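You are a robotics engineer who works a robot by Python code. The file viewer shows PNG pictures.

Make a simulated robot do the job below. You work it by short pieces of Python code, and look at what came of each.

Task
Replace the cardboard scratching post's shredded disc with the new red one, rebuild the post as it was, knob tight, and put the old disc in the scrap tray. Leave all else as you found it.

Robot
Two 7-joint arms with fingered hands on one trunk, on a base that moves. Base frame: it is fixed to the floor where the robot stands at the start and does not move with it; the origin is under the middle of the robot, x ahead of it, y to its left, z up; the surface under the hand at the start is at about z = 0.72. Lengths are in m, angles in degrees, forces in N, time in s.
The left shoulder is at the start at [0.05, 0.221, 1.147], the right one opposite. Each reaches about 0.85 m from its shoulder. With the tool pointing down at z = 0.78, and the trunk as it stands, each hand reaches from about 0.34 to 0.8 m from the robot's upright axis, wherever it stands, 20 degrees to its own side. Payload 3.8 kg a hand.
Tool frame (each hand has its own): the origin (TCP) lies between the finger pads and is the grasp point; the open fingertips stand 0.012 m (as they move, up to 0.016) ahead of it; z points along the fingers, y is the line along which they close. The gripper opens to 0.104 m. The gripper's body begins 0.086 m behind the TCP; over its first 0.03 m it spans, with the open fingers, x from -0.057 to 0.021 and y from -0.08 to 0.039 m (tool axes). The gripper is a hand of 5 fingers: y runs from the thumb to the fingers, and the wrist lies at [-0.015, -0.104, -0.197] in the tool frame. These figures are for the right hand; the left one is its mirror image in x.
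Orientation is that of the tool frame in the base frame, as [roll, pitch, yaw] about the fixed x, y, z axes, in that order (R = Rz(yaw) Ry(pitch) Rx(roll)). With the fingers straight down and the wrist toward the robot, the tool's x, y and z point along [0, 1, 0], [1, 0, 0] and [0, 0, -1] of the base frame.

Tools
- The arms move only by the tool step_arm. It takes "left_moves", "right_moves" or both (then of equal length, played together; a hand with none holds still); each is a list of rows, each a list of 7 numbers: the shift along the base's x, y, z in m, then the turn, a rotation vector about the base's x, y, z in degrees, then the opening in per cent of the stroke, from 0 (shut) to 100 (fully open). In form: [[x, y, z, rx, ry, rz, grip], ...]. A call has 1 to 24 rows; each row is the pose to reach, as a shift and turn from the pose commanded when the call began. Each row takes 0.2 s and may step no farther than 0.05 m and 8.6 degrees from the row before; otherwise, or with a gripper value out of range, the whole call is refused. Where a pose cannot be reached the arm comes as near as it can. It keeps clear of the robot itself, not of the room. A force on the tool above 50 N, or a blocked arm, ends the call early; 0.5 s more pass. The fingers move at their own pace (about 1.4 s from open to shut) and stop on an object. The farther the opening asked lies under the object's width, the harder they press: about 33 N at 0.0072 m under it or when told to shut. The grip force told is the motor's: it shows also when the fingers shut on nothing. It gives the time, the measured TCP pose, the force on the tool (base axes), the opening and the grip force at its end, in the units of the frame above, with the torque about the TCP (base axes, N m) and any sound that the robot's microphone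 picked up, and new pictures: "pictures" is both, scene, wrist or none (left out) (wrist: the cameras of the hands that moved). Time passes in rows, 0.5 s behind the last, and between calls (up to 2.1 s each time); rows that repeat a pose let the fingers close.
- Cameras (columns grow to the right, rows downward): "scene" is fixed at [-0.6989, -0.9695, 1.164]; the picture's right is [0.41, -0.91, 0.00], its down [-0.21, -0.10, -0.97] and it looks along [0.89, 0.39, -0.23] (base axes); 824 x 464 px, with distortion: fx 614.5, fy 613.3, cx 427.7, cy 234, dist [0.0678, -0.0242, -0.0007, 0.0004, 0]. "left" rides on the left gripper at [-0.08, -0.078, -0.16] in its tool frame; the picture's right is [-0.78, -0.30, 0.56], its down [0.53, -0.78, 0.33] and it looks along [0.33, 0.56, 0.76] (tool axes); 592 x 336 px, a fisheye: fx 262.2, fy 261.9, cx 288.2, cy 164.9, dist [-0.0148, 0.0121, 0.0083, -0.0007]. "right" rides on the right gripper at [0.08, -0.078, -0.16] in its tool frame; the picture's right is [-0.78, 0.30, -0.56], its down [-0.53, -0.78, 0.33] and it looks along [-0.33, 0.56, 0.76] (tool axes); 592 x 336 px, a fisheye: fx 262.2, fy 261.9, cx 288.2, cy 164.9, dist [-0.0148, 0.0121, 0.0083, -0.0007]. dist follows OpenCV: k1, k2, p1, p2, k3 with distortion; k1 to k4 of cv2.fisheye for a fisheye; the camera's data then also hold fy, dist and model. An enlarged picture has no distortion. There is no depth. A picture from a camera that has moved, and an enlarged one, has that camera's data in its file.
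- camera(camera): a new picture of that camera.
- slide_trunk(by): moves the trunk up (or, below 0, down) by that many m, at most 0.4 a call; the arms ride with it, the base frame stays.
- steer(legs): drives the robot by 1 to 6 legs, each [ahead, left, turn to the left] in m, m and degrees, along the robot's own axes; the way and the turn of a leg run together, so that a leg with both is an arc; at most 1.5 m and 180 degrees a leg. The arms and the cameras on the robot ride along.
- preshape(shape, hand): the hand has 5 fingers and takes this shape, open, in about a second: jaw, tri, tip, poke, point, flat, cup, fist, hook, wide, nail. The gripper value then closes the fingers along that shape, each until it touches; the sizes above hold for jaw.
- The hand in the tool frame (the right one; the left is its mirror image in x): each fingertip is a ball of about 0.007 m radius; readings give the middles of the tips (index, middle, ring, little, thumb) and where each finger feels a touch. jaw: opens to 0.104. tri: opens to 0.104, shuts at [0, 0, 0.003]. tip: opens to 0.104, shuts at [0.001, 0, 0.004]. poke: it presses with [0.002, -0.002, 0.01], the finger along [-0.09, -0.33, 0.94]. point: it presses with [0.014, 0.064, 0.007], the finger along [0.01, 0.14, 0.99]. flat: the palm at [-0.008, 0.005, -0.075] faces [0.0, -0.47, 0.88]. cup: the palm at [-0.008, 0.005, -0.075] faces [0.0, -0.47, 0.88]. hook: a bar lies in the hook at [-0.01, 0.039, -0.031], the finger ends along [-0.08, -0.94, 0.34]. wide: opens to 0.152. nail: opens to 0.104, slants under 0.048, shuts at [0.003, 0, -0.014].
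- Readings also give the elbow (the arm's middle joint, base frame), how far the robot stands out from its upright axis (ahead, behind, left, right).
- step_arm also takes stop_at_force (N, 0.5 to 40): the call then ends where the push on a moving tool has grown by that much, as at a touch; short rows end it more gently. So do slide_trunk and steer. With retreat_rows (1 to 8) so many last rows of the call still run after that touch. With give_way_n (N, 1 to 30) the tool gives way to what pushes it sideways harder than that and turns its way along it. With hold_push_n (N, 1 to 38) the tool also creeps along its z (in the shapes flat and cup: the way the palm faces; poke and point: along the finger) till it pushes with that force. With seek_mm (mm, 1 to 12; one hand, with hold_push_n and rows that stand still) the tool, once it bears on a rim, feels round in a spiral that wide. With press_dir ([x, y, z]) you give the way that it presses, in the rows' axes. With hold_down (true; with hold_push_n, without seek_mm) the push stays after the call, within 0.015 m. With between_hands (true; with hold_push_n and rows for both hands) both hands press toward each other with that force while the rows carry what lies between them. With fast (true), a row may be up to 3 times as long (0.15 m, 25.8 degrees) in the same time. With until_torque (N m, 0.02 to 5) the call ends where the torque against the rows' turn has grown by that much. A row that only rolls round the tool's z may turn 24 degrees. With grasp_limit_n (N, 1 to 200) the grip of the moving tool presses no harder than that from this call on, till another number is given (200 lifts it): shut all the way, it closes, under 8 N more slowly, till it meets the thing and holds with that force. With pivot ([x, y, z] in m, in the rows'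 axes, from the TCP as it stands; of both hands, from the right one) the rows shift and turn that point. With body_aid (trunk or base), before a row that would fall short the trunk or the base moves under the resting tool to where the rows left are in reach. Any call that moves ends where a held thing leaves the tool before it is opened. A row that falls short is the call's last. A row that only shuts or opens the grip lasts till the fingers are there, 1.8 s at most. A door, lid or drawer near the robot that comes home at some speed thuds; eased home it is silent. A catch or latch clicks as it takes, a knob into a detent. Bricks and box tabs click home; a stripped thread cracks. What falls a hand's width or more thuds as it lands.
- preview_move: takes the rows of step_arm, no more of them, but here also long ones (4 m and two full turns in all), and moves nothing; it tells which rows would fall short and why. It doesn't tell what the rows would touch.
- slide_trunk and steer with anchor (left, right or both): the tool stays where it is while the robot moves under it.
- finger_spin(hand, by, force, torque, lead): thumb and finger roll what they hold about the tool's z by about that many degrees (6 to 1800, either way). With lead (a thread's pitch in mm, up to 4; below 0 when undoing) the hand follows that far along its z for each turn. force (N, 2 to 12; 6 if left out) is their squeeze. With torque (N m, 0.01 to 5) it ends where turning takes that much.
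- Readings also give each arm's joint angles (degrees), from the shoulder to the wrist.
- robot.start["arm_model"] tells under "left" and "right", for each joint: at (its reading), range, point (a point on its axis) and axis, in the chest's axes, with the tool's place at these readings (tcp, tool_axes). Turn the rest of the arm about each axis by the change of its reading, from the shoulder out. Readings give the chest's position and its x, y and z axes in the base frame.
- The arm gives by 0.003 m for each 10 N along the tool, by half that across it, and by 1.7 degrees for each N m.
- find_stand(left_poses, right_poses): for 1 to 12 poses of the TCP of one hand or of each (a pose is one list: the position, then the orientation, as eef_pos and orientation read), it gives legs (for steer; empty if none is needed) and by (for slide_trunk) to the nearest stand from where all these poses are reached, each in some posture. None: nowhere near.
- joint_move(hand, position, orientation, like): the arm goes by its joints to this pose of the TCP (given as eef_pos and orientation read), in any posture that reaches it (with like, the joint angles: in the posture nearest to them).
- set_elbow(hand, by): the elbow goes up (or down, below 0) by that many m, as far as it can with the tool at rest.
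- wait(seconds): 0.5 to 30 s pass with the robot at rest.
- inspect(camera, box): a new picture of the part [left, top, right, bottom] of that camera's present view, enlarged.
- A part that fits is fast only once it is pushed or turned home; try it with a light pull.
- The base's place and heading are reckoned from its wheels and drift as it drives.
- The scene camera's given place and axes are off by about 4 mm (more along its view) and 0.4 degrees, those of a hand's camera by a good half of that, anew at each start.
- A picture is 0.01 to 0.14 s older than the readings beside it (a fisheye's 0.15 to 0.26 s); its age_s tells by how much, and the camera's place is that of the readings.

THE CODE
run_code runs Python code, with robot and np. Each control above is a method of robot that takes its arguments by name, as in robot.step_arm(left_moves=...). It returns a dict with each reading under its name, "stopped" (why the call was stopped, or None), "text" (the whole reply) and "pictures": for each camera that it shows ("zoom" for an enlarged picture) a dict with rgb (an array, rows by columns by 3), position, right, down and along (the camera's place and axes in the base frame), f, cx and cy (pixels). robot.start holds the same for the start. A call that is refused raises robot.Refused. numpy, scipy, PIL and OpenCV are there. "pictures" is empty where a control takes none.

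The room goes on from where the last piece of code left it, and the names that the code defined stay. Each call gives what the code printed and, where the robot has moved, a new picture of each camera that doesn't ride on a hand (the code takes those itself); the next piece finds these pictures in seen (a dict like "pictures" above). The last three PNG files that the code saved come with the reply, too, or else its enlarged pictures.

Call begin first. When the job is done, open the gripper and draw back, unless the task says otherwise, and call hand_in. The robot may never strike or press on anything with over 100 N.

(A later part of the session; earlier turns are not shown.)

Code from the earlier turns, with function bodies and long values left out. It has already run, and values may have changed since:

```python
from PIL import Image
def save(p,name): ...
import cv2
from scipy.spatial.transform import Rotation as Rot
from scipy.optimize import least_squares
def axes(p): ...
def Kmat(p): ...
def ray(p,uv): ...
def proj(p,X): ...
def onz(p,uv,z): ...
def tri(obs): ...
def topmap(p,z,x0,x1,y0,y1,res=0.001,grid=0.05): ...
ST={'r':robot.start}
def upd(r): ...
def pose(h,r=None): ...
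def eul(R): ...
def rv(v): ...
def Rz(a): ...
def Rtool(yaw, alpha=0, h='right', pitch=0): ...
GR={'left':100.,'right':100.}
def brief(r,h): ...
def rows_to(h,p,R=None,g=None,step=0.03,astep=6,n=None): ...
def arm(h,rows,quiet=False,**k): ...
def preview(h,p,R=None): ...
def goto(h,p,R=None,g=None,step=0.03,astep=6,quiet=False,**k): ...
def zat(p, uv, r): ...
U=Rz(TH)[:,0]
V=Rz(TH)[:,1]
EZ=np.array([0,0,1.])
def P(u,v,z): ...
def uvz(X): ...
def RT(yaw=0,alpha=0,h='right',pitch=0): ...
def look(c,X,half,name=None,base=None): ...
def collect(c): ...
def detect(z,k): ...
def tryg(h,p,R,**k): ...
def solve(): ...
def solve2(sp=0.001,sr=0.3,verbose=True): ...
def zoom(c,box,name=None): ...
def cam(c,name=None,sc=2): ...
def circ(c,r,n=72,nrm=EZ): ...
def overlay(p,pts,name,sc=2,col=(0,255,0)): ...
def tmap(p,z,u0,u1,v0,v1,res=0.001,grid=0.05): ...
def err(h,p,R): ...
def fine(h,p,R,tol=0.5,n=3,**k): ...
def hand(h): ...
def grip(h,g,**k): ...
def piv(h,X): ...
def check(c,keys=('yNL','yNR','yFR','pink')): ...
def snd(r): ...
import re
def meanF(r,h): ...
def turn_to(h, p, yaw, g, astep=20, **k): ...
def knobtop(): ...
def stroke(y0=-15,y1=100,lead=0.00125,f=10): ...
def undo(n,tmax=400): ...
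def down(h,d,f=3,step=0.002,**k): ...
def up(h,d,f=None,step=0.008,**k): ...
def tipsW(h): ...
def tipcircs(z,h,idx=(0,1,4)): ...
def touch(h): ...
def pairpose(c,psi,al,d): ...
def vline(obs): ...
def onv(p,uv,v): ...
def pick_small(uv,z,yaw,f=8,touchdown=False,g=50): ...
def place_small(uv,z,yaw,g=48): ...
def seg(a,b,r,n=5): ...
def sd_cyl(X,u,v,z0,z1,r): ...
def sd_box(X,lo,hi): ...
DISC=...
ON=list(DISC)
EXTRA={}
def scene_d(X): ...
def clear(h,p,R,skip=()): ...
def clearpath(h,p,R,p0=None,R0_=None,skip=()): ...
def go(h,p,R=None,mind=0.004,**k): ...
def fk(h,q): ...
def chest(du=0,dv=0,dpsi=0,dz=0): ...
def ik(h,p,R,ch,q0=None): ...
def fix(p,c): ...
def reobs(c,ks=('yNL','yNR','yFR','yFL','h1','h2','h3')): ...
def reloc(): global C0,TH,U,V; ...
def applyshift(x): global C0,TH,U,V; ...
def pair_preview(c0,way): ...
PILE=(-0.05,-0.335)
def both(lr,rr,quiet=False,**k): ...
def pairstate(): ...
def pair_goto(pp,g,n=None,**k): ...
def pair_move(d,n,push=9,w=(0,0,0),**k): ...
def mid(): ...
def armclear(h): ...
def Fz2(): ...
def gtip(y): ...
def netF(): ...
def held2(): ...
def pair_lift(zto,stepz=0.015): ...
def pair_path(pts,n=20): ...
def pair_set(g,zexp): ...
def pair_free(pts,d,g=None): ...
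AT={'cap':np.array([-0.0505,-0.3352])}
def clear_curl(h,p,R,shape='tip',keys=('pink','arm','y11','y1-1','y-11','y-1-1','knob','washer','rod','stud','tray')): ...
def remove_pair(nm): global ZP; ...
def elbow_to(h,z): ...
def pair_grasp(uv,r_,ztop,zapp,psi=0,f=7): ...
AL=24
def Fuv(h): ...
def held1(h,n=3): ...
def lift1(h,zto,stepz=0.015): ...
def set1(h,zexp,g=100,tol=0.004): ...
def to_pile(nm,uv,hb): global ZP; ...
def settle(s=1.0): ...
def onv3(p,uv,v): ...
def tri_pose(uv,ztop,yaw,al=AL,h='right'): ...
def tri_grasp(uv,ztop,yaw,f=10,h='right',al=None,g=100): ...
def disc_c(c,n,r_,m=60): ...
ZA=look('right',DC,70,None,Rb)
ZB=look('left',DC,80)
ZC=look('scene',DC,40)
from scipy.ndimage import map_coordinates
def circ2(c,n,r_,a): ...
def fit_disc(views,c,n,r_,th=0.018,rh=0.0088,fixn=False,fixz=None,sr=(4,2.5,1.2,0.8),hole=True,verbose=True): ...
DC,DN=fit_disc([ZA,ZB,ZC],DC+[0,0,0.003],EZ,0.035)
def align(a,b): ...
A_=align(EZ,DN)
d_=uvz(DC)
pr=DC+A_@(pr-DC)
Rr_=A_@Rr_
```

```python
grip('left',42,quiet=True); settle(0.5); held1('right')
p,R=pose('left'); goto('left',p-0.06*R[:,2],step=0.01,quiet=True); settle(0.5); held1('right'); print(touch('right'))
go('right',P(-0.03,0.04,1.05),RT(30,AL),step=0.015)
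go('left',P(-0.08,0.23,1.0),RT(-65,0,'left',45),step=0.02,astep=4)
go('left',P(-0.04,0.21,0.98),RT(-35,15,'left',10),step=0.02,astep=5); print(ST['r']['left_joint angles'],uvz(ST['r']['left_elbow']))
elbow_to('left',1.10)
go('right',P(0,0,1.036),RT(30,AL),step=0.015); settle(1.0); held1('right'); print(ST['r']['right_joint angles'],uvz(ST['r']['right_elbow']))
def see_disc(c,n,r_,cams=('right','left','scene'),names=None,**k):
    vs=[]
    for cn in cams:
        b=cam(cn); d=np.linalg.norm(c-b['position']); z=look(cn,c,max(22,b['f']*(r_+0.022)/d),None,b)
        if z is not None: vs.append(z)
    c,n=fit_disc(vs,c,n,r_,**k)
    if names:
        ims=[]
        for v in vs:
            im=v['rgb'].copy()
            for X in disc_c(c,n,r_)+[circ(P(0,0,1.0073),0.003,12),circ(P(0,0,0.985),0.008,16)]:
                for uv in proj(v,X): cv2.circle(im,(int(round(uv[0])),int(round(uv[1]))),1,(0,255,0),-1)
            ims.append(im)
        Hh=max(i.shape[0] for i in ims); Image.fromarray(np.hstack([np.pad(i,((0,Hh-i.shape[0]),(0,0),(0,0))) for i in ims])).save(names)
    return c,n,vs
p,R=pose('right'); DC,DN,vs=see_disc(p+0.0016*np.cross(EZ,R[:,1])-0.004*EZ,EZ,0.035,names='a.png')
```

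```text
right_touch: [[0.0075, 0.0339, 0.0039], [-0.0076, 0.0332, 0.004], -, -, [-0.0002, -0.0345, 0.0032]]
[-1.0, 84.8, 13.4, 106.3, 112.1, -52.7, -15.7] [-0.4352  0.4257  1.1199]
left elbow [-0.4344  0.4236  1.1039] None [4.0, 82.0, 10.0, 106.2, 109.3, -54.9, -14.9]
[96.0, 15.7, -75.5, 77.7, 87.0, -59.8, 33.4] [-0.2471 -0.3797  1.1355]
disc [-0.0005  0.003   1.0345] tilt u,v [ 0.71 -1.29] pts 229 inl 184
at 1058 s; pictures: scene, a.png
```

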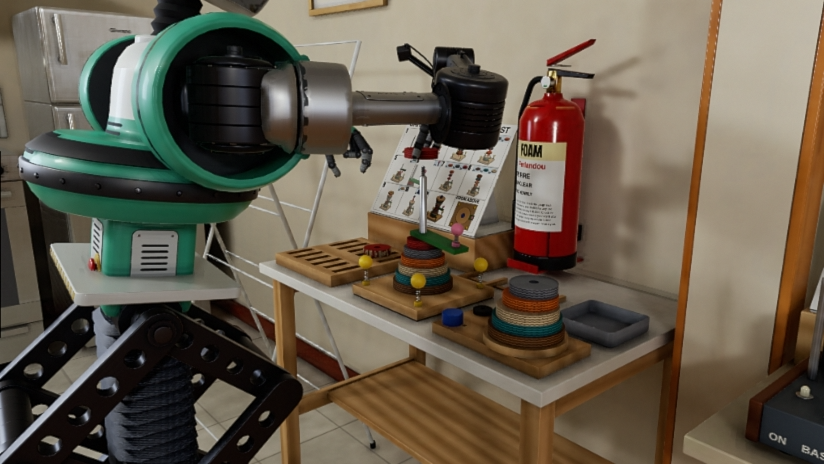

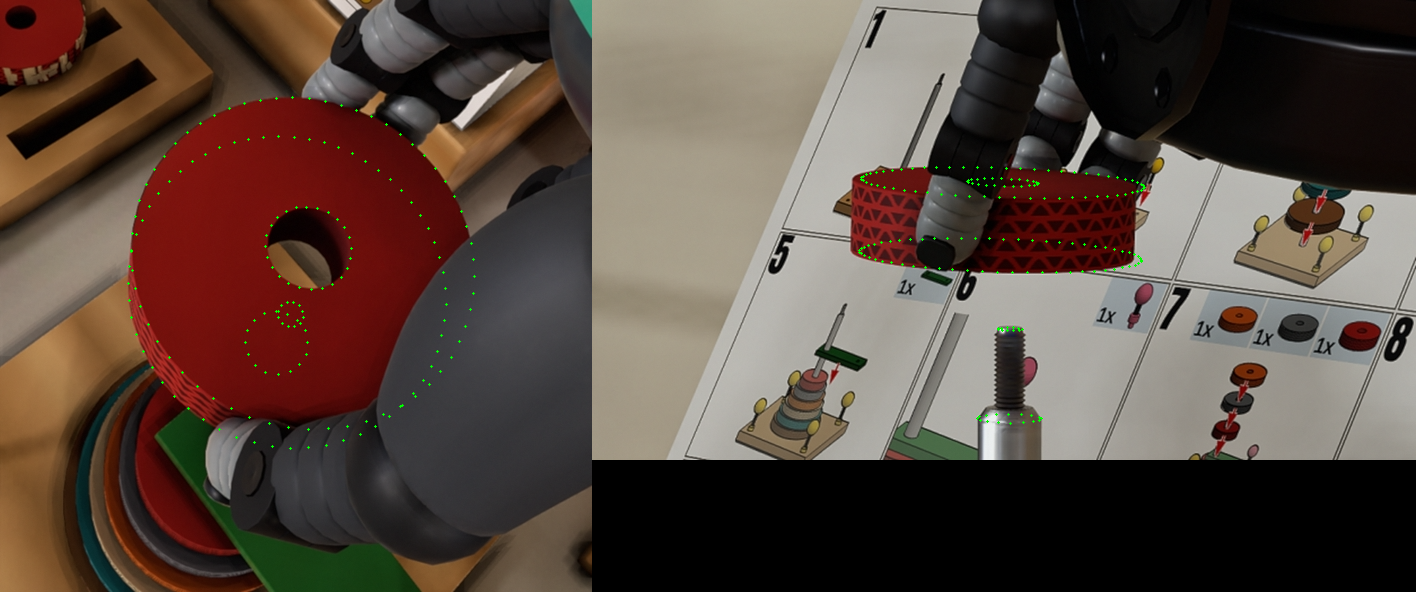

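```python
def move_obj(h,c,n,cto,steps=None,**k):
    p,R=pose(h); A_=align(n,EZ); pn=np.array(cto)+A_@(p-c)
    return goto(h,pn,A_@R,step=steps or 0.003,quiet=True,**k)
def inhand(h,c,n):
    p,R=pose(h); return R.T@(c-p),R.T@n
def outhand(h,ih):
    p,R=pose(h); return p+R@ih[0],R@ih[1]
DC=DC+0.0008*(-0.75*U+0.66*V)
IH=inhand('right',DC,DN); print(IH)
move_obj('right',DC,DN,P(0.0005,0,1.024)); settle(0.6); c,n=outhand('right',IH); print(uvz(c))
r=move_obj('right',c,n,P(0.0005,0,1.002),stop_at_force=3); settle(0.8); c,n=outhand('right',IH); print(r['stopped'],uvz(c),Fuv('right'))
DC,DN,vs=see_disc(c,n,0.035,names='a.png')
z=look('right',c+0.008*EZ,30); overlay(z,[circ(P(0,0,1.0073),0.003,16),circ(DC+0.009*DN,0.0088,24)],'b.png',1)
```

```text
(array([0.0033, 0.    , 0.002 ]), array([ 0.3847,  0.001 , -0.923 ]))
[0.0007 0.0001 1.0248]
None [-0.      0.0007  1.0026] [-0.0421  0.3104 -0.03  ]
disc [0.0003 0.0015 1.0014] tilt u,v [-0.77  0.49] pts 327 inl 217
at 1062 s; pictures: scene, b.png
```

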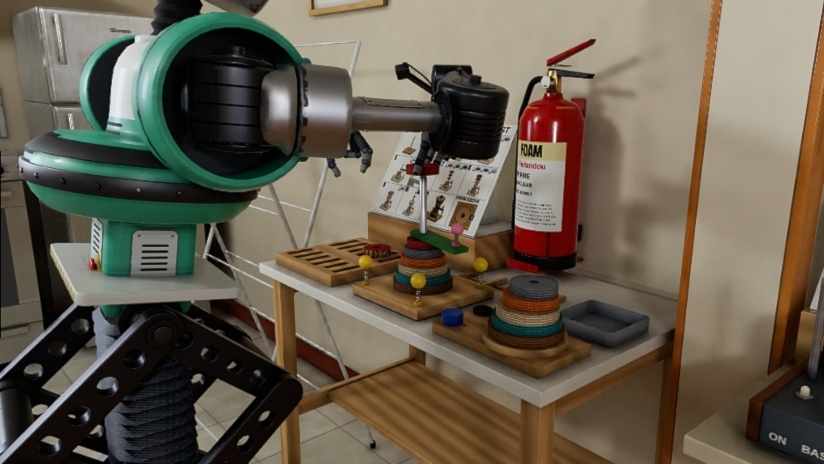

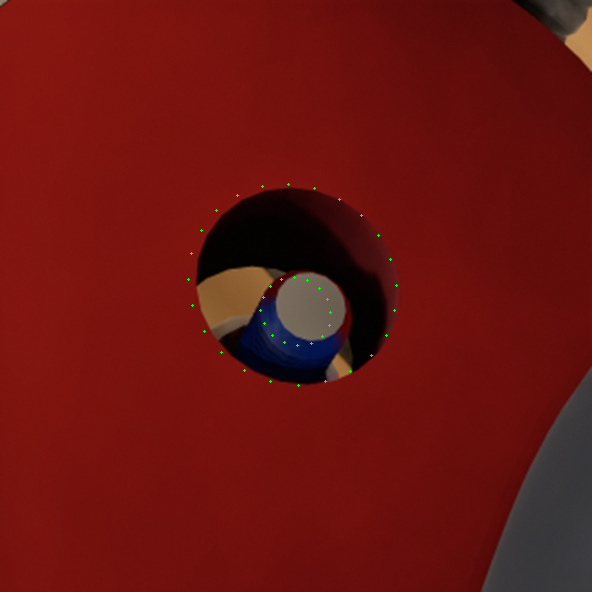

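```python
d=onz(z,(311,306),1.0073)-onz(z,(297,285.5),DC[2]+0.009); d[2]=0; print('offset',d@U,d@V)
arm('right',[list(d)+[0,0,0,0]],quiet=True); settle(0.6); print(uvz(outhand('right',IH)[0]))
def lower1(h,ih,zc,stepz=0.015,fmax=3.5):
    while True:
        c,n=outhand(h,ih)
        if c[2]<zc+0.0012: return True
        F=Fuv(h); cc=np.clip((F[0]*U+F[1]*V)*0.0004,-0.0012,0.0012) if np.hypot(F[0],F[1])>0.7 else np.zeros(3)
        dz=min(stepz,c[2]-zc); dd=cc-dz*EZ; m=int(np.ceil(dz/0.003))
        r=arm(h,[list(dd*(i+1)/m)+[0,0,0,GR[h]] for i in range(m)],quiet=True,stop_at_force=fmax+1); settle(0.5); F=Fuv(h); print(uvz(outhand(h,ih)[0]),np.round(F,1),ST['r'][h+'_torque'])
        held1(h)
        if F[2]>fmax-1.5: return False
print(lower1('right',IH,0.980,0.005))
look('scene',P(0,0,0.98),30,'a.png');
```

```text
offset 0.001081815648451589 -0.0015730339362513169
[-0.0005 -0.0007  1.0033]
[ 0.0003 -0.0001  0.9982] [ 0.2  0.5 -0.4] [0.02, -0.01, 0.0]
[-0.      0.0001  0.9925] [-0.3 -0.3 -0.1] [-0.02, 0.0, 0.0]
[ 0.0005 -0.0001  0.9871] [-0.2  0.2 -0.2] [0.04, 0.02, 0.0]
[ 0.0002 -0.0011  0.9834] [0.1 0.4 0.2] [0.01, 0.01, 0.0]
[ 0.001  -0.0021  0.9789] [-0.2  0.   0.1] [-0.02, 0.03, 0.0]
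True
at 1070 s; pictures: scene, a.png
```

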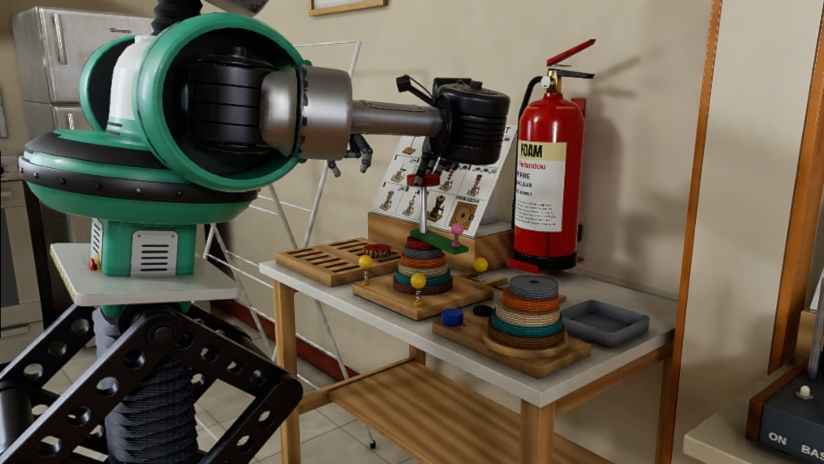

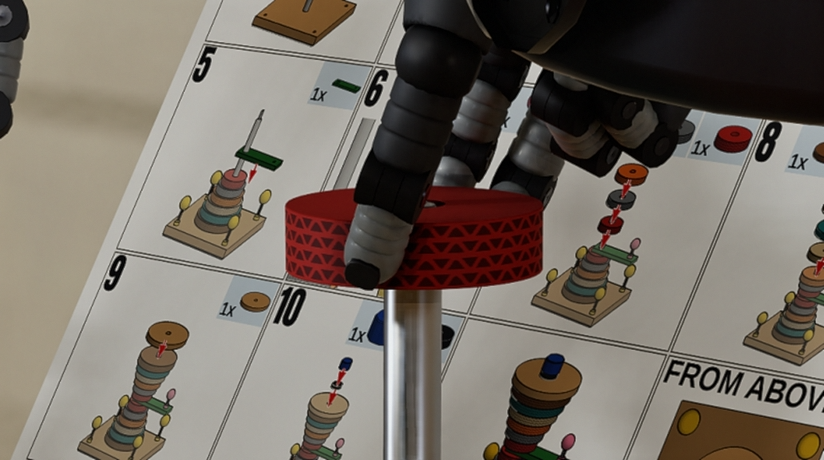

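```python
print(lower1('right',IH,0.884,0.02))
zoom('scene',[385,195,475,265],'a.png')
print(lower1('right',IH,0.8695,0.003))
zoom('scene',[385,195,475,265],'b.png'); check('scene',('pink',)); hand('right')
```

```text
[0.0006 0.0001 0.9586] [-0.2 -0.2 -0.2] [-0.02, 0.02, 0.03]
[-0.0002 -0.0014  0.9383] [-0.4  0.5 -0.2] [0.04, -0.03, 0.03]
[ 0.0003 -0.0012  0.92  ] [-0.4  0.   0. ] [-0.02, 0.0, 0.01]
[ 0.0008 -0.0012  0.8999] [-0.6  0.4  0.1] [0.0, 0.03, 0.02]
[ 0.0006 -0.0011  0.8834] [ 0.3  0.7 -0.1] [-0.01, 0.0, 0.0]
True
[ 0.0014 -0.0009  0.8807] [ 0.1 -0.1 -0.2] [-0.04, 0.0, 0.04]
[-0.0003 -0.0023  0.8773] [ 0.2 -0.  -0.1] [0.02, -0.01, -0.01]
[0.0004 0.0002 0.874 ] [ 0.  -0.2  0.2] [-0.03, 0.0, 0.0]
[ 0.0002 -0.0003  0.8729] [-0.  -0.2  2.9] [0.0, -0.03, 0.01]
False
  scene pink off mm [-0.7  0.9  0.8]
right tcp [ 0.0021 -0.0037  0.8735] w 0.0611 ff 9.9
 tips uvz [[0.0303, 0.0242, 0.8741], [0.0388, 0.0093, 0.8661], [0.0218, -0.0477, 0.9248], [0.0267, -0.0592, 0.9243], [-0.0344, -0.0222, 0.8719]]
  ['right_touch: [[0.008, 0.0339, 0.0027], [-0.0074, 0.033, 0.0044], -, -, [0.0011, -0.0354, 0.0032]]']
at 1086 s; pictures: scene, a.png, b.png
```

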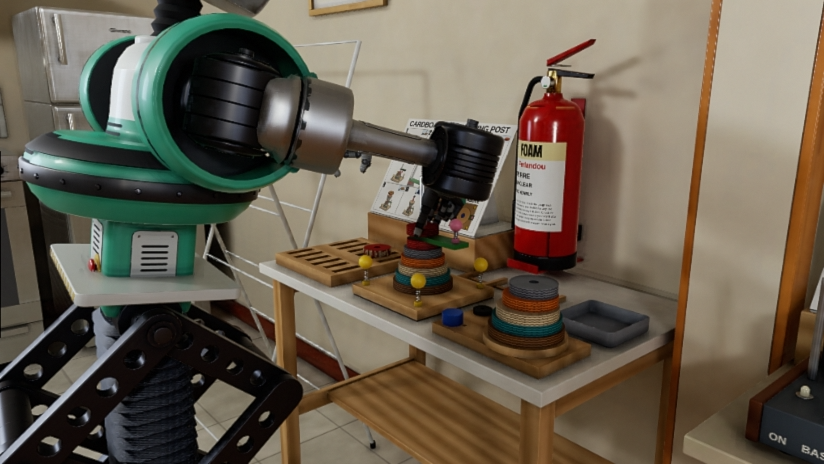

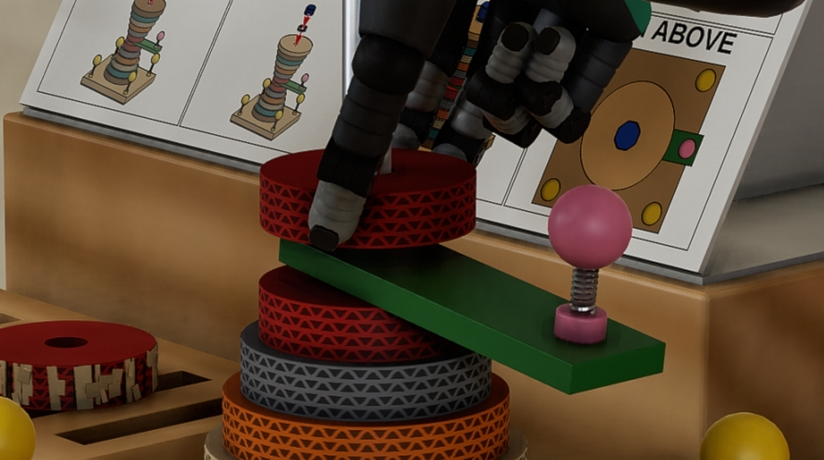

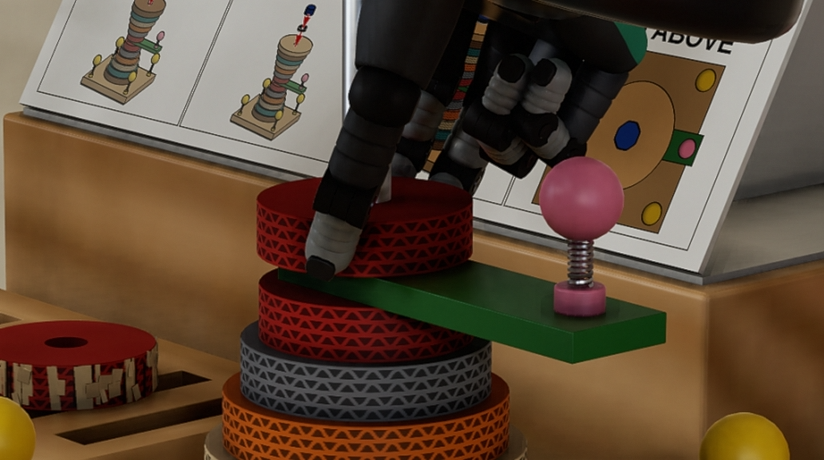

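```python
grip('right',90,quiet=True); settle(0.5); ON.append('red')
p,R=pose('right'); go('right',P(0.001,-0.003,1.045),RT(30,AL),step=0.015); settle(0.5)
zoom('scene',[385,195,475,265],'b.png'); check('scene',('pink',))
go('right',P(-0.03,-0.2,1.02),RT(12,AL),g=100)
p,R=tri_pose(AT['grey'][:2],0.8435,0,AL); go('right',p+[0,0,0.05]-0.02*V,R); settle(0.8)
DC,DN,vs=see_disc(P(*AT['grey'][:2],0.8345),EZ,0.041,cams=('right','scene'),names='a.png',fixn=True)
```

```text
scene pink off mm [-0.1 -2.1 -7. ]
disc [-0.0381 -0.3369  0.8375] tilt u,v [0. 0.] pts 270 inl 177
at 1098 s; pictures: scene, b.png, a.png
```

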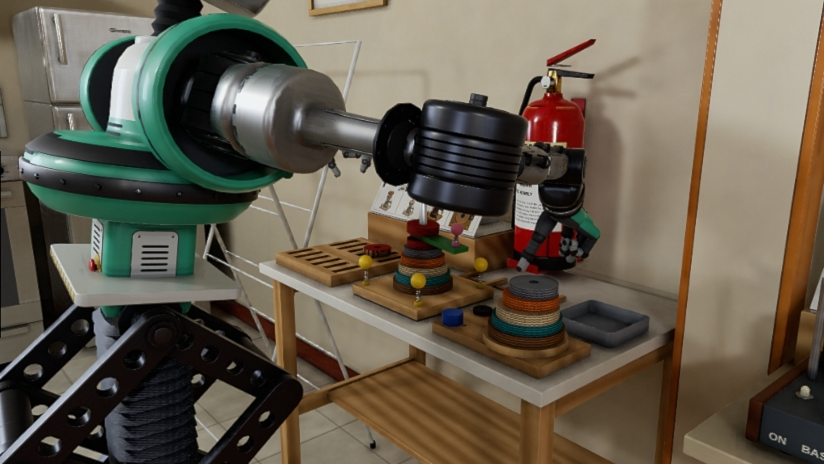

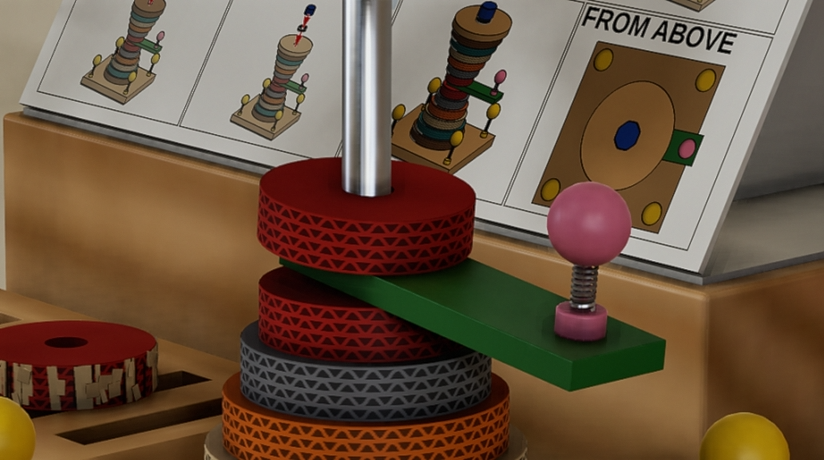

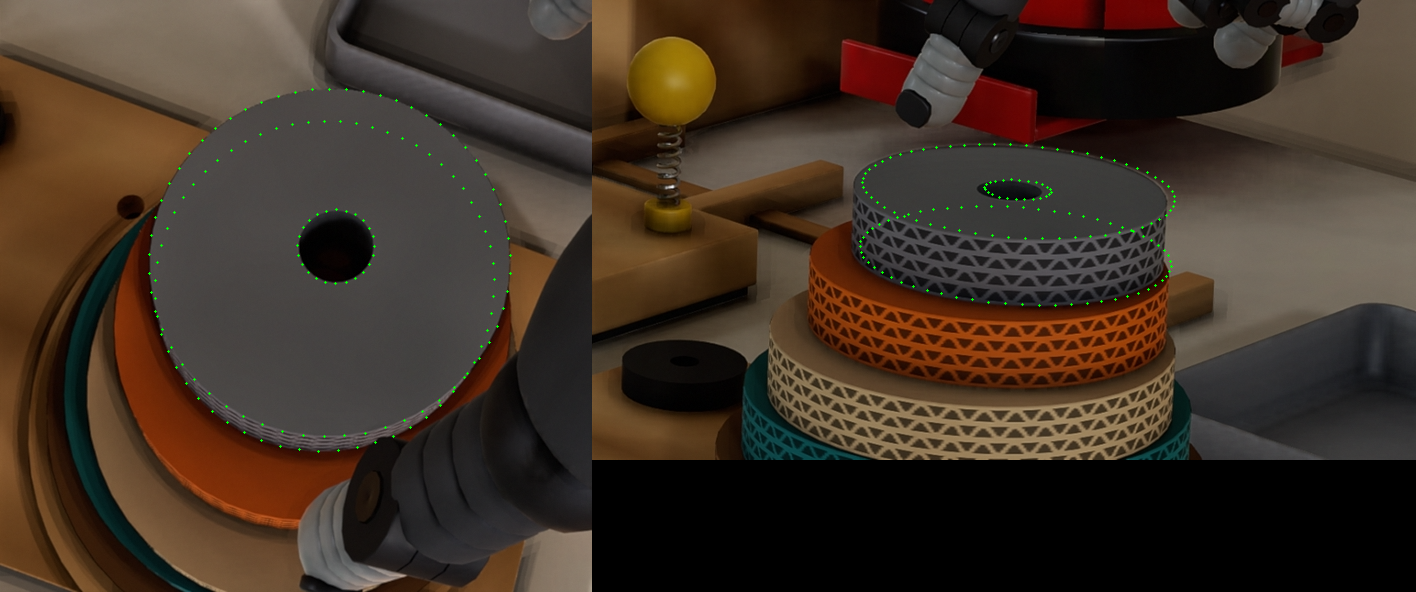

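```python
def stud_offset(zm,c,n):
    # stud tip and hole in one right-camera picture
    z=look('right',c+0.008*EZ,30); return z
def fetch_tri(nm):
    r_=DISC[nm][0]
    tri_grasp(AT[nm][:2],AT[nm][2]+0.0052,0)
    up('right',0.03,quiet=True,step=0.006); held1('right')
    go('right',P(-0.04,-0.28,0.98),RT(5,AL),step=0.02); go('right',P(-0.02,-0.1,1.045),RT(22,AL),step=0.02)
    go('right',P(0.001,-0.002,1.036),RT(30,AL),step=0.015); elbow_to('right',1.135); settle(1.0); held1('right')
    p,R=pose('right'); c,n,vs=see_disc(p+0.0016*np.cross(EZ,R[:,1])-0.004*EZ,EZ,r_,cams=('right','scene'),names='a.png')
    ih=inhand('right',c,n)
    if abs(uvz(c)[0])>0.008 or abs(uvz(c)[1])>0.008 or n[2]<np.cos(np.radians(4)): raise RuntimeError('odd fit')
    T=(0.0012,-0.0012)
    move_obj('right',c,n,P(*T,1.024)); settle(0.6); c,n=outhand('right',ih)
    r=move_obj('right',c,n,P(*T,1.002),stop_at_force=3); settle(0.8); c,n=outhand('right',ih); print(r['stopped'],uvz(c),Fuv('right'))
    z=look('right',c+0.008*EZ,30); overlay(z,[circ(P(0,0,1.0073),0.003,16),circ(c+0.009*n,0.0088,24)],'b.png',1)
    look('scene',P(0,0,1.0),30,'c.png')
    return ih,z
EXTRA['pile2']=(-0.044,PILE[1],0.74,0.829,0.047)
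IH,z=fetch_tri('grey')
```

```text
fine err [ 1.1 -0.1  0.8] [0.08 0.17 0.16]
right tcp [-0.0393 -0.3377  0.8393] w 0.0761 ff 9.6
 tips uvz [[0.009, -0.3285, 0.8398], [0.0092, -0.3446, 0.8317], [-0.0456, -0.3874, 0.8878], [-0.046, -0.3992, 0.8882], [-0.0824, -0.3364, 0.8363]]
  ['right_touch: [[0.0082, 0.0433, 0.0019], [-0.0081, 0.043, 0.0036], -, -, [-0.0012, -0.0384, 0.0032]]']
F [ 0.1 -0.1 -0.2] [0.02, 0.03, 0.0]
disc [-0.0013 -0.0025  1.0361] tilt u,v [0.56 0.14] pts 130 inl 105
right t 1121.4 stop: stopped in row 5 (right hand): the force on the tool changed by as much as was asked; the commanded pose now lies on the row's line, as far along as the tool got p [0.4746, -0.4362, 1.0171] o [179.4, -23.7, 95.8] F [0.2, -0.3, -0.9] T [0.0, -0.03, 0.05] w 0.0735 ff 10.3
    right_touch: [[0.0081, 0.043, 0.0016], [-0.0089, 0.0431, 0.0045], -, -, [-0.0009, -0.0378, 0.0024]] | right joints allow a turn about the tool's z of: [90.0, -70.0] | stopped in row 5 (right hand): the force on the tool changed by as much as was asked; the commanded pose now lies on the row's line, as far along as the tool got
stopped in row 5 (right hand): the force on the tool changed by as much as was asked; the commanded pose now lies on the row's line, as far along as the tool got [ 0.0025 -0.      1.0162] [0.269  0.1332 0.74  ]
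at 1122 s; pictures: scene, a.png, b.png, c.png
```

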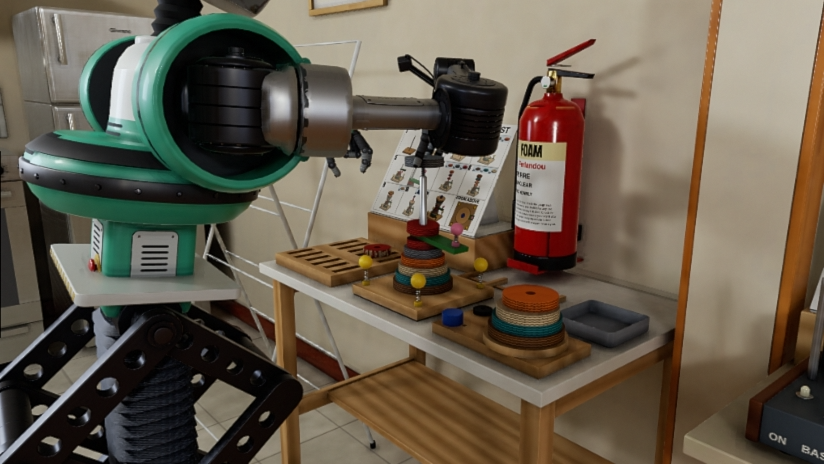

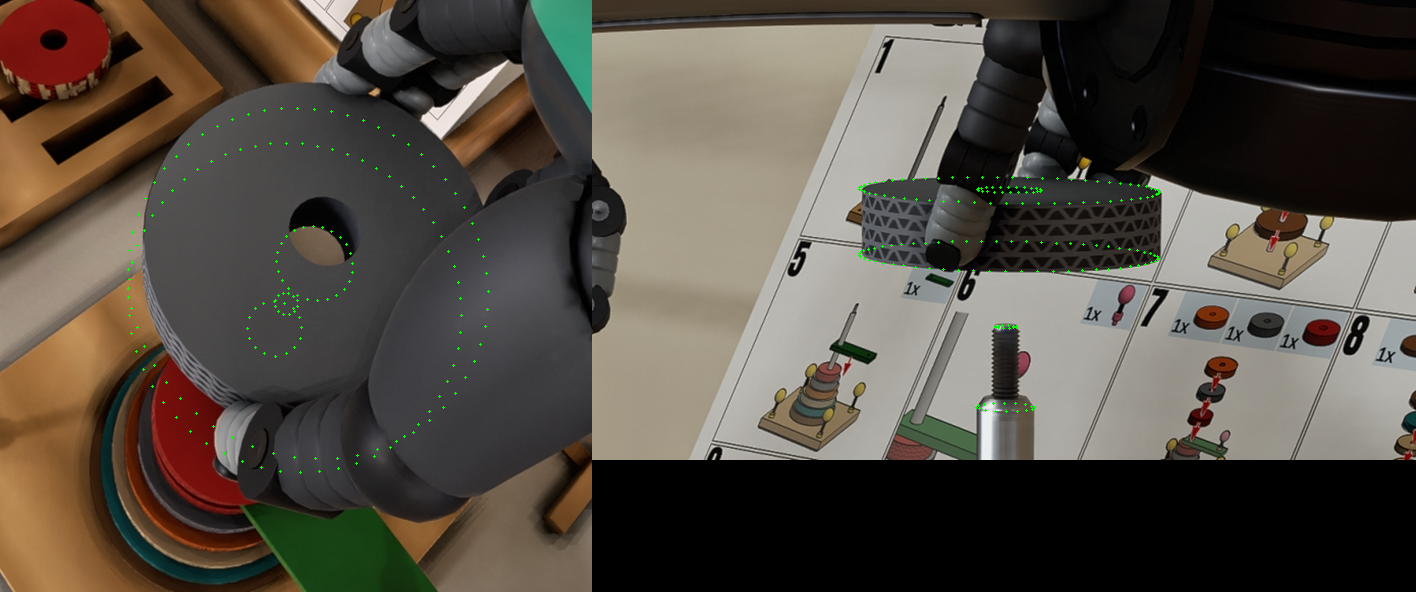

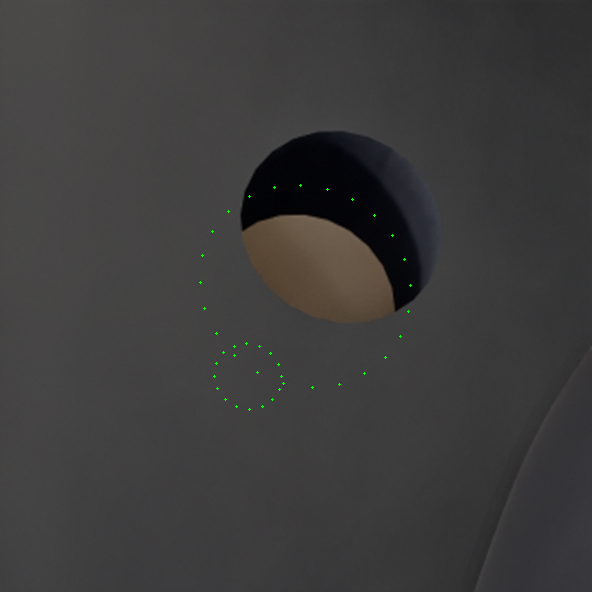

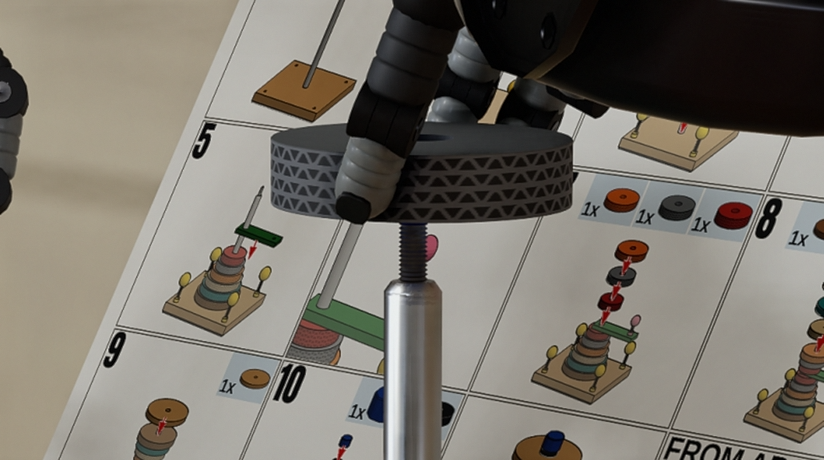

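```python
up('right',0.008,quiet=True,step=0.003); settle(0.8); print(touch('right'))
def touches(h):
    t=touch(h); return np.array([[float(x) for x in m] for m in re.findall(r'\[(-?[\d.]+), (-?[\d.]+), (-?[\d.]+)\]',t)])
def guess_tri(h,r_):
    T=touches(h); p,R=pose(h); yc=T[-1,1]+r_; return p+R@[0,yc,0]+0.002*np.cross(EZ,R[:,1])*(1 if h=='right' else -1)-0.002*EZ
_fit=fit_disc
def best_fit(vs,c,n,r_,**k):
    best=None
    for du,dv in [(0,0),(3,0),(-3,0),(0,3),(0,-3)]:
        import io,contextlib
        s=io.StringIO()
        with contextlib.redirect_stdout(s): c2,n2=_fit(vs,c+(du*U+dv*V)/1000,n,r_,**k)
        sc=int(s.getvalue().split()[-1])
        if best is None or sc>best[0]: best=(sc,c2,n2,s.getvalue())
    print(best[3].strip()); return best[1],best[2]
fit_disc=best_fit
c0=guess_tri('right',0.041); print(uvz(c0))
c,n,vs=see_disc(c0,EZ,0.041,cams=('right','scene'),names='a.png')
```

```text
right_touch: [[0.0082, 0.0433, 0.0018], [-0.0079, 0.0434, 0.0044], -, -, [-0.0006, -0.0385, 0.0022]]
[0.0044 0.0027 1.0228]
disc [0.0072 0.0029 1.0239] tilt u,v [ 0.02 -0.2 ] pts 219 inl 155
at 1124 s; pictures: scene, a.png
```

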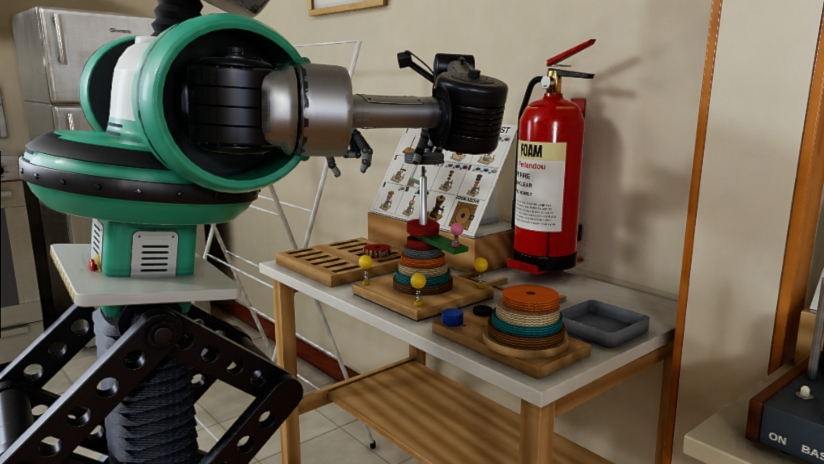

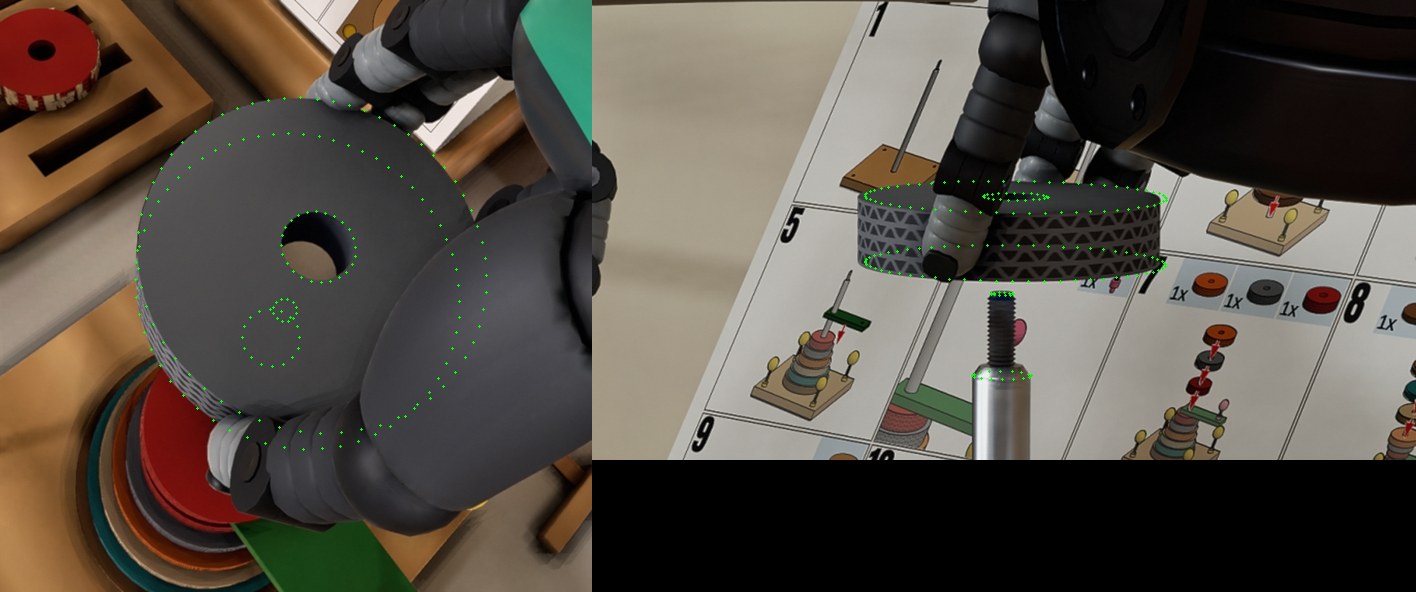

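```python
def over_stud(c,n,T=(0.0013,-0.0008)):
    ih=inhand('right',c,n)
    if abs(uvz(c)[0])>0.012 or abs(uvz(c)[1])>0.012 or n[2]<np.cos(np.radians(4)): raise RuntimeError('odd fit')
    move_obj('right',c,n,P(*T,1.024)); settle(0.6); c,n=outhand('right',ih)
    r=move_obj('right',c,n,P(*T,1.002),stop_at_force=3); settle(0.8); c,n=outhand('right',ih); print(r['stopped'],uvz(c),Fuv('right'))
    z=look('right',c+0.008*EZ,30); overlay(z,[circ(P(*T,1.0073),0.003,16),circ(c+0.009*n,0.0088,24)],'b.png',1)
    look('scene',P(0,0,1.0),30,'c.png')
    return ih,z
IH,z=over_stud(c,n)
```

```text
None [ 0.0019 -0.0019  1.0019] [ 0.0215 -0.144  -0.15  ]
at 1128 s; pictures: scene, b.png, c.png
```

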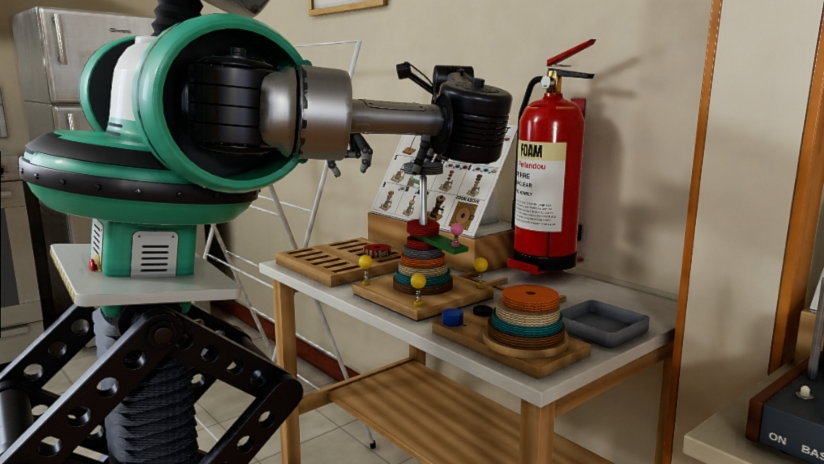

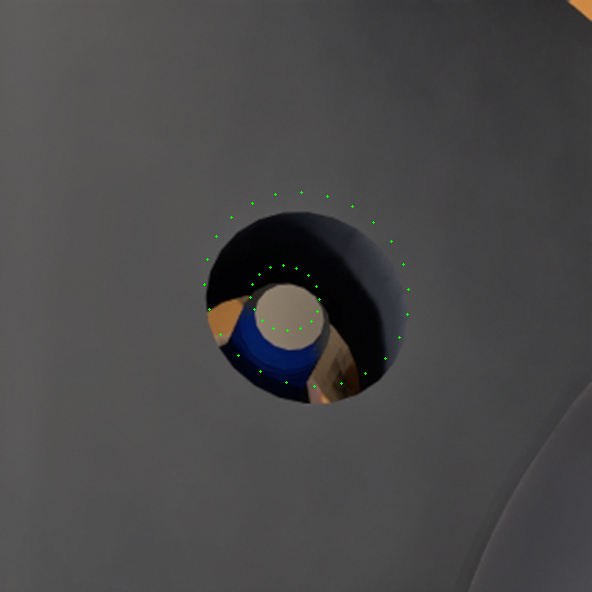

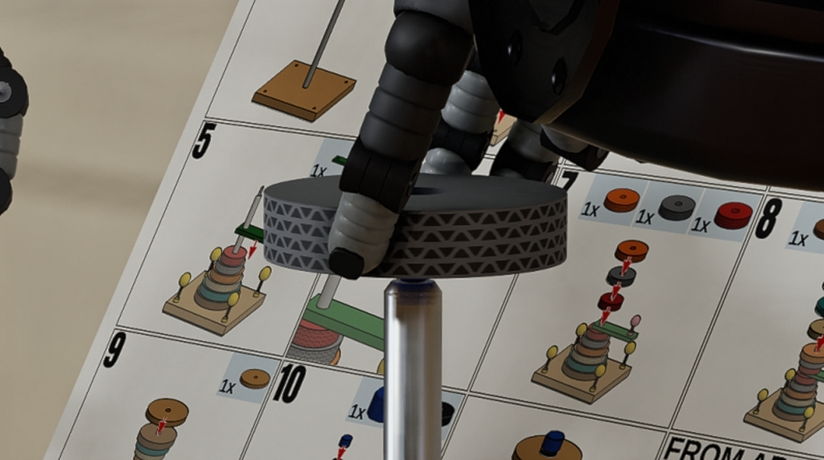

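```python
def seat_tri(nm,ih):
    zc=DISC[nm][1]+0.009+0.0015
    if not lower1('right',ih,0.980,0.005): raise RuntimeError('blocked at shoulder')
    if not lower1('right',ih,zc+0.012,0.02): raise RuntimeError('blocked on rod')
    lower1('right',ih,zc-0.003,0.003)
    c,n=outhand('right',ih); print('seated',uvz(c),zc)
    if c[2]>zc+0.003: raise RuntimeError('high')
    zoom('scene',[385,185,475,255],'d.png')
    grip('right',100,quiet=True); settle(0.5); ON.append(nm)
    go('right',P(0.001,-0.003,1.045),RT(30,AL),step=0.015); settle(0.5); check('scene',('pink',))
arm('right',[list(-0.0005*U+0.001*V)+[0,0,0,0]],quiet=True); settle(0.5)
seat_tri('grey',IH)
def fetch_tri(nm):
    r_=DISC[nm][0]
    go('right',P(-0.03,-0.2,1.02),RT(12,AL),g=100)
    tri_grasp(AT[nm][:2]+[0.001,0.0005],AT[nm][2]+0.0052,0)
    up('right',0.03,quiet=True,step=0.006); held1('right')
    go('right',P(-0.04,-0.28,0.98),RT(5,AL),step=0.02); go('right',P(-0.02,-0.1,1.045),RT(22,AL),step=0.02)
    go('right',P(0.001,-0.002,1.036),RT(30,AL),step=0.015); elbow_to('right',1.135); settle(1.0); held1('right')
    return see_disc(guess_tri('right',r_),EZ,r_,cams=('right','scene'),names='a.png')
EXTRA.pop('pile2')
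c,n,vs=fetch_tri('orange')
```

```text
[ 0.0017 -0.      0.9974] [-0.2  0.2 -0.3] [0.0, 0.0, -0.01]
[0.0002 0.0007 0.9932] [0.6 0.2 0.2] [-0.02, -0.04, -0.01]
[0.0005 0.0004 0.9879] [ 0.2 -0.6  0.2] [-0.01, 0.01, -0.03]
[ 0.0013 -0.0015  0.9815] [-0.6 -0.2  0.2] [-0.01, 0.07, -0.02]
[0.0021 0.0003 0.981 ] [0.2 0.3 0.5] [-0.02, -0.01, -0.02]
[0.0013 0.0003 0.9628] [-0.1 -0.9 -0.6] [-0.02, 0.03, -0.01]
[ 0.0004 -0.0002  0.9415] [ 1.8 -1.6  1.2] [-0.03, -0.01, -0.01]
[0.0022 0.     0.9222] [-0.4 -0.1  0.3] [0.0, -0.02, 0.0]
[ 0.0015 -0.0009  0.9022] [-0.3 -0.1  0.2] [-0.01, -0.01, -0.03]
[ 0.0017 -0.0009  0.9   ] [-0.2 -0.2 -0.4] [0.0, 0.0, 0.0]
[ 0.0009 -0.0021  0.8956] [-0.3  0.   0.1] [-0.01, 0.01, -0.01]
[ 0.0022 -0.001   0.8925] [-0.3 -0.   0.1] [-0.03, -0.03, -0.01]
[ 0.0011 -0.0008  0.891 ] [0.8 1.  1.9] [0.02, -0.02, 0.01]
right t 1150.6 stop: stopped in row 1 (right hand): the force on the tool changed by as much as was asked; the commanded pose now lies on the row's line, as far along as the tool got p [0.4656, -0.4374, 0.8918] o [179.3, -23.8, 95.9] F [-0.3, -0.5, 1.6] T [-0.02, 0.01, 0.05] w 0.0767 ff 10.1
    right_touch: [[0.008, 0.0425, 0.0025], [-0.0071, 0.0423, 0.0037], -, -, [-0.0004, -0.0383, 0.0037]] | right joints allow a turn about the tool's z of: [100.0, -60.0] | stopped in row 1 (right hand): the force on the tool changed by as much as was asked; the commanded pose now lies on the row's line, as far along as the tool got
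[ 0.0014 -0.0002  0.8909] [ 0.2 -0.4  2.1] [0.02, 0.03, 0.0]
seated [ 0.0014 -0.0002  0.8909] 0.8905
  scene pink off mm [-0.7  0.3 -1.2]
fine err [0.  0.3 2.2] [0.26 0.08 0.35]
right tcp [-0.0436 -0.3363  0.821 ] w 0.0892 ff 10.0
 tips uvz [[0.0106, -0.3258, 0.8219], [0.0101, -0.3427, 0.8145], [-0.0504, -0.3848, 0.869], [-0.0496, -0.3978, 0.8698], [-0.0935, -0.3351, 0.8177]]
  ['right_touch: [[0.0081, 0.0494, 0.0005], [-0.0078, 0.0492, 0.0052], -, -, [-0.0004, -0.0438, 0.0008]]']
F [-0.1  0.   0.3] [0.01, -0.02, 0.01]
disc [ 0.0029 -0.0024  1.0321] tilt u,v [ 0.94 -0.9 ] pts 224 inl 173
at 1182 s; pictures: scene, d.png, a.png
```

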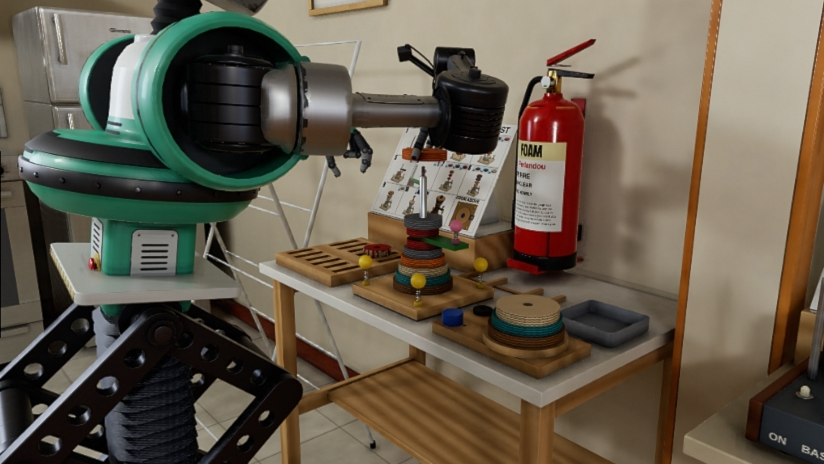

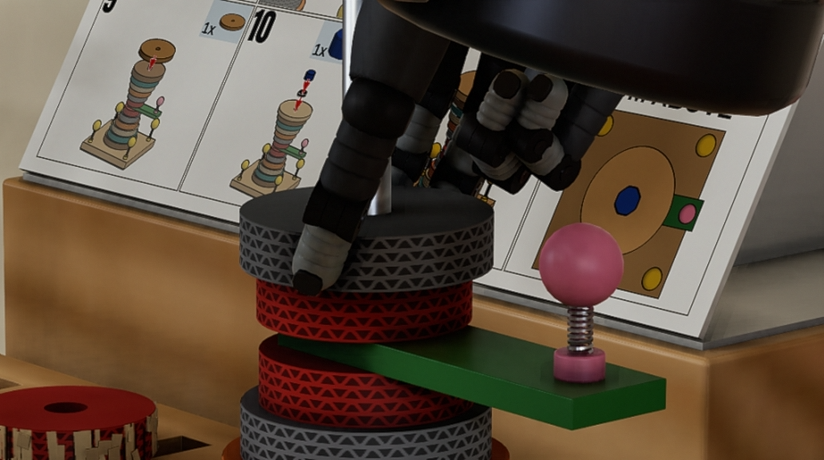

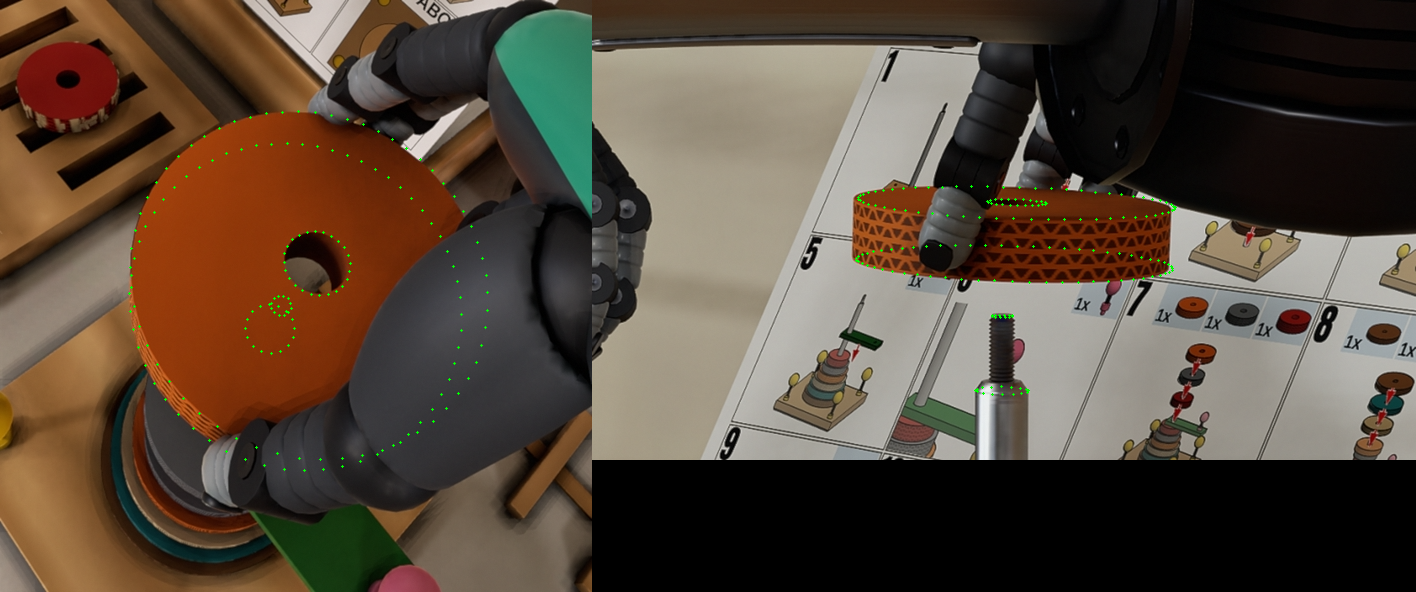

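```python
IH,z=over_stud(c,n,(0.0012,-0.0004))
c,n=outhand('right',IH)
if c[2]<1.005 and Fuv('right')[2]<1.0:
    seat_tri('orange',IH)
```

```text
None [ 0.0028 -0.0003  1.0032] [-0.4321 -0.1853 -0.26  ]
[ 0.0014 -0.0011  0.9984] [0.1 0.2 0.1] [0.01, 0.02, 0.0]
[-0.0002 -0.0008  0.9936] [-1.6 -0.3  0.2] [0.01, 0.03, -0.01]
[-0.0004 -0.0002  0.9878] [-0.7  0.1  0.3] [0.0, 0.02, 0.01]
[ 0.0011 -0.0018  0.9834] [-0.5  0.1  0.4] [-0.01, 0.0, -0.01]
[ 0.0011 -0.0014  0.9796] [-2.2  0.   0.6] [0.03, -0.01, 0.02]
[-0.0003 -0.0019  0.9594] [-0.3  0.4  0. ] [0.0, -0.02, 0.04]
[ 0.0003 -0.0001  0.9392] [-0.9 -0.2  0.2] [0.0, 0.03, 0.0]
[-0.0015 -0.0017  0.9208] [ 0.1 -0.  -0.1] [-0.02, 0.01, -0.01]
[-0.0004 -0.0006  0.9163] [ 0.  -0.  -0.4] [0.02, -0.02, 0.02]
[ 0.0002 -0.0024  0.914 ] [-0.8  0.2  0.3] [-0.01, 0.03, 0.01]
[-0.0003 -0.0029  0.9108] [-0.1 -0.3 -0.2] [0.02, 0.01, -0.03]
[-0.0005 -0.0019  0.9084] [-0.1  0.   0.7] [-0.01, -0.05, -0.02]
[-0.0007 -0.0012  0.9076] [0.3 0.1 4.2] [0.03, -0.09, 0.04]
seated [-0.0007 -0.0012  0.9076] 0.9085
  scene pink off mm [-0.8  0.8 -0.1]
at 1215 s; pictures: scene, b.png, c.png, d.png
```

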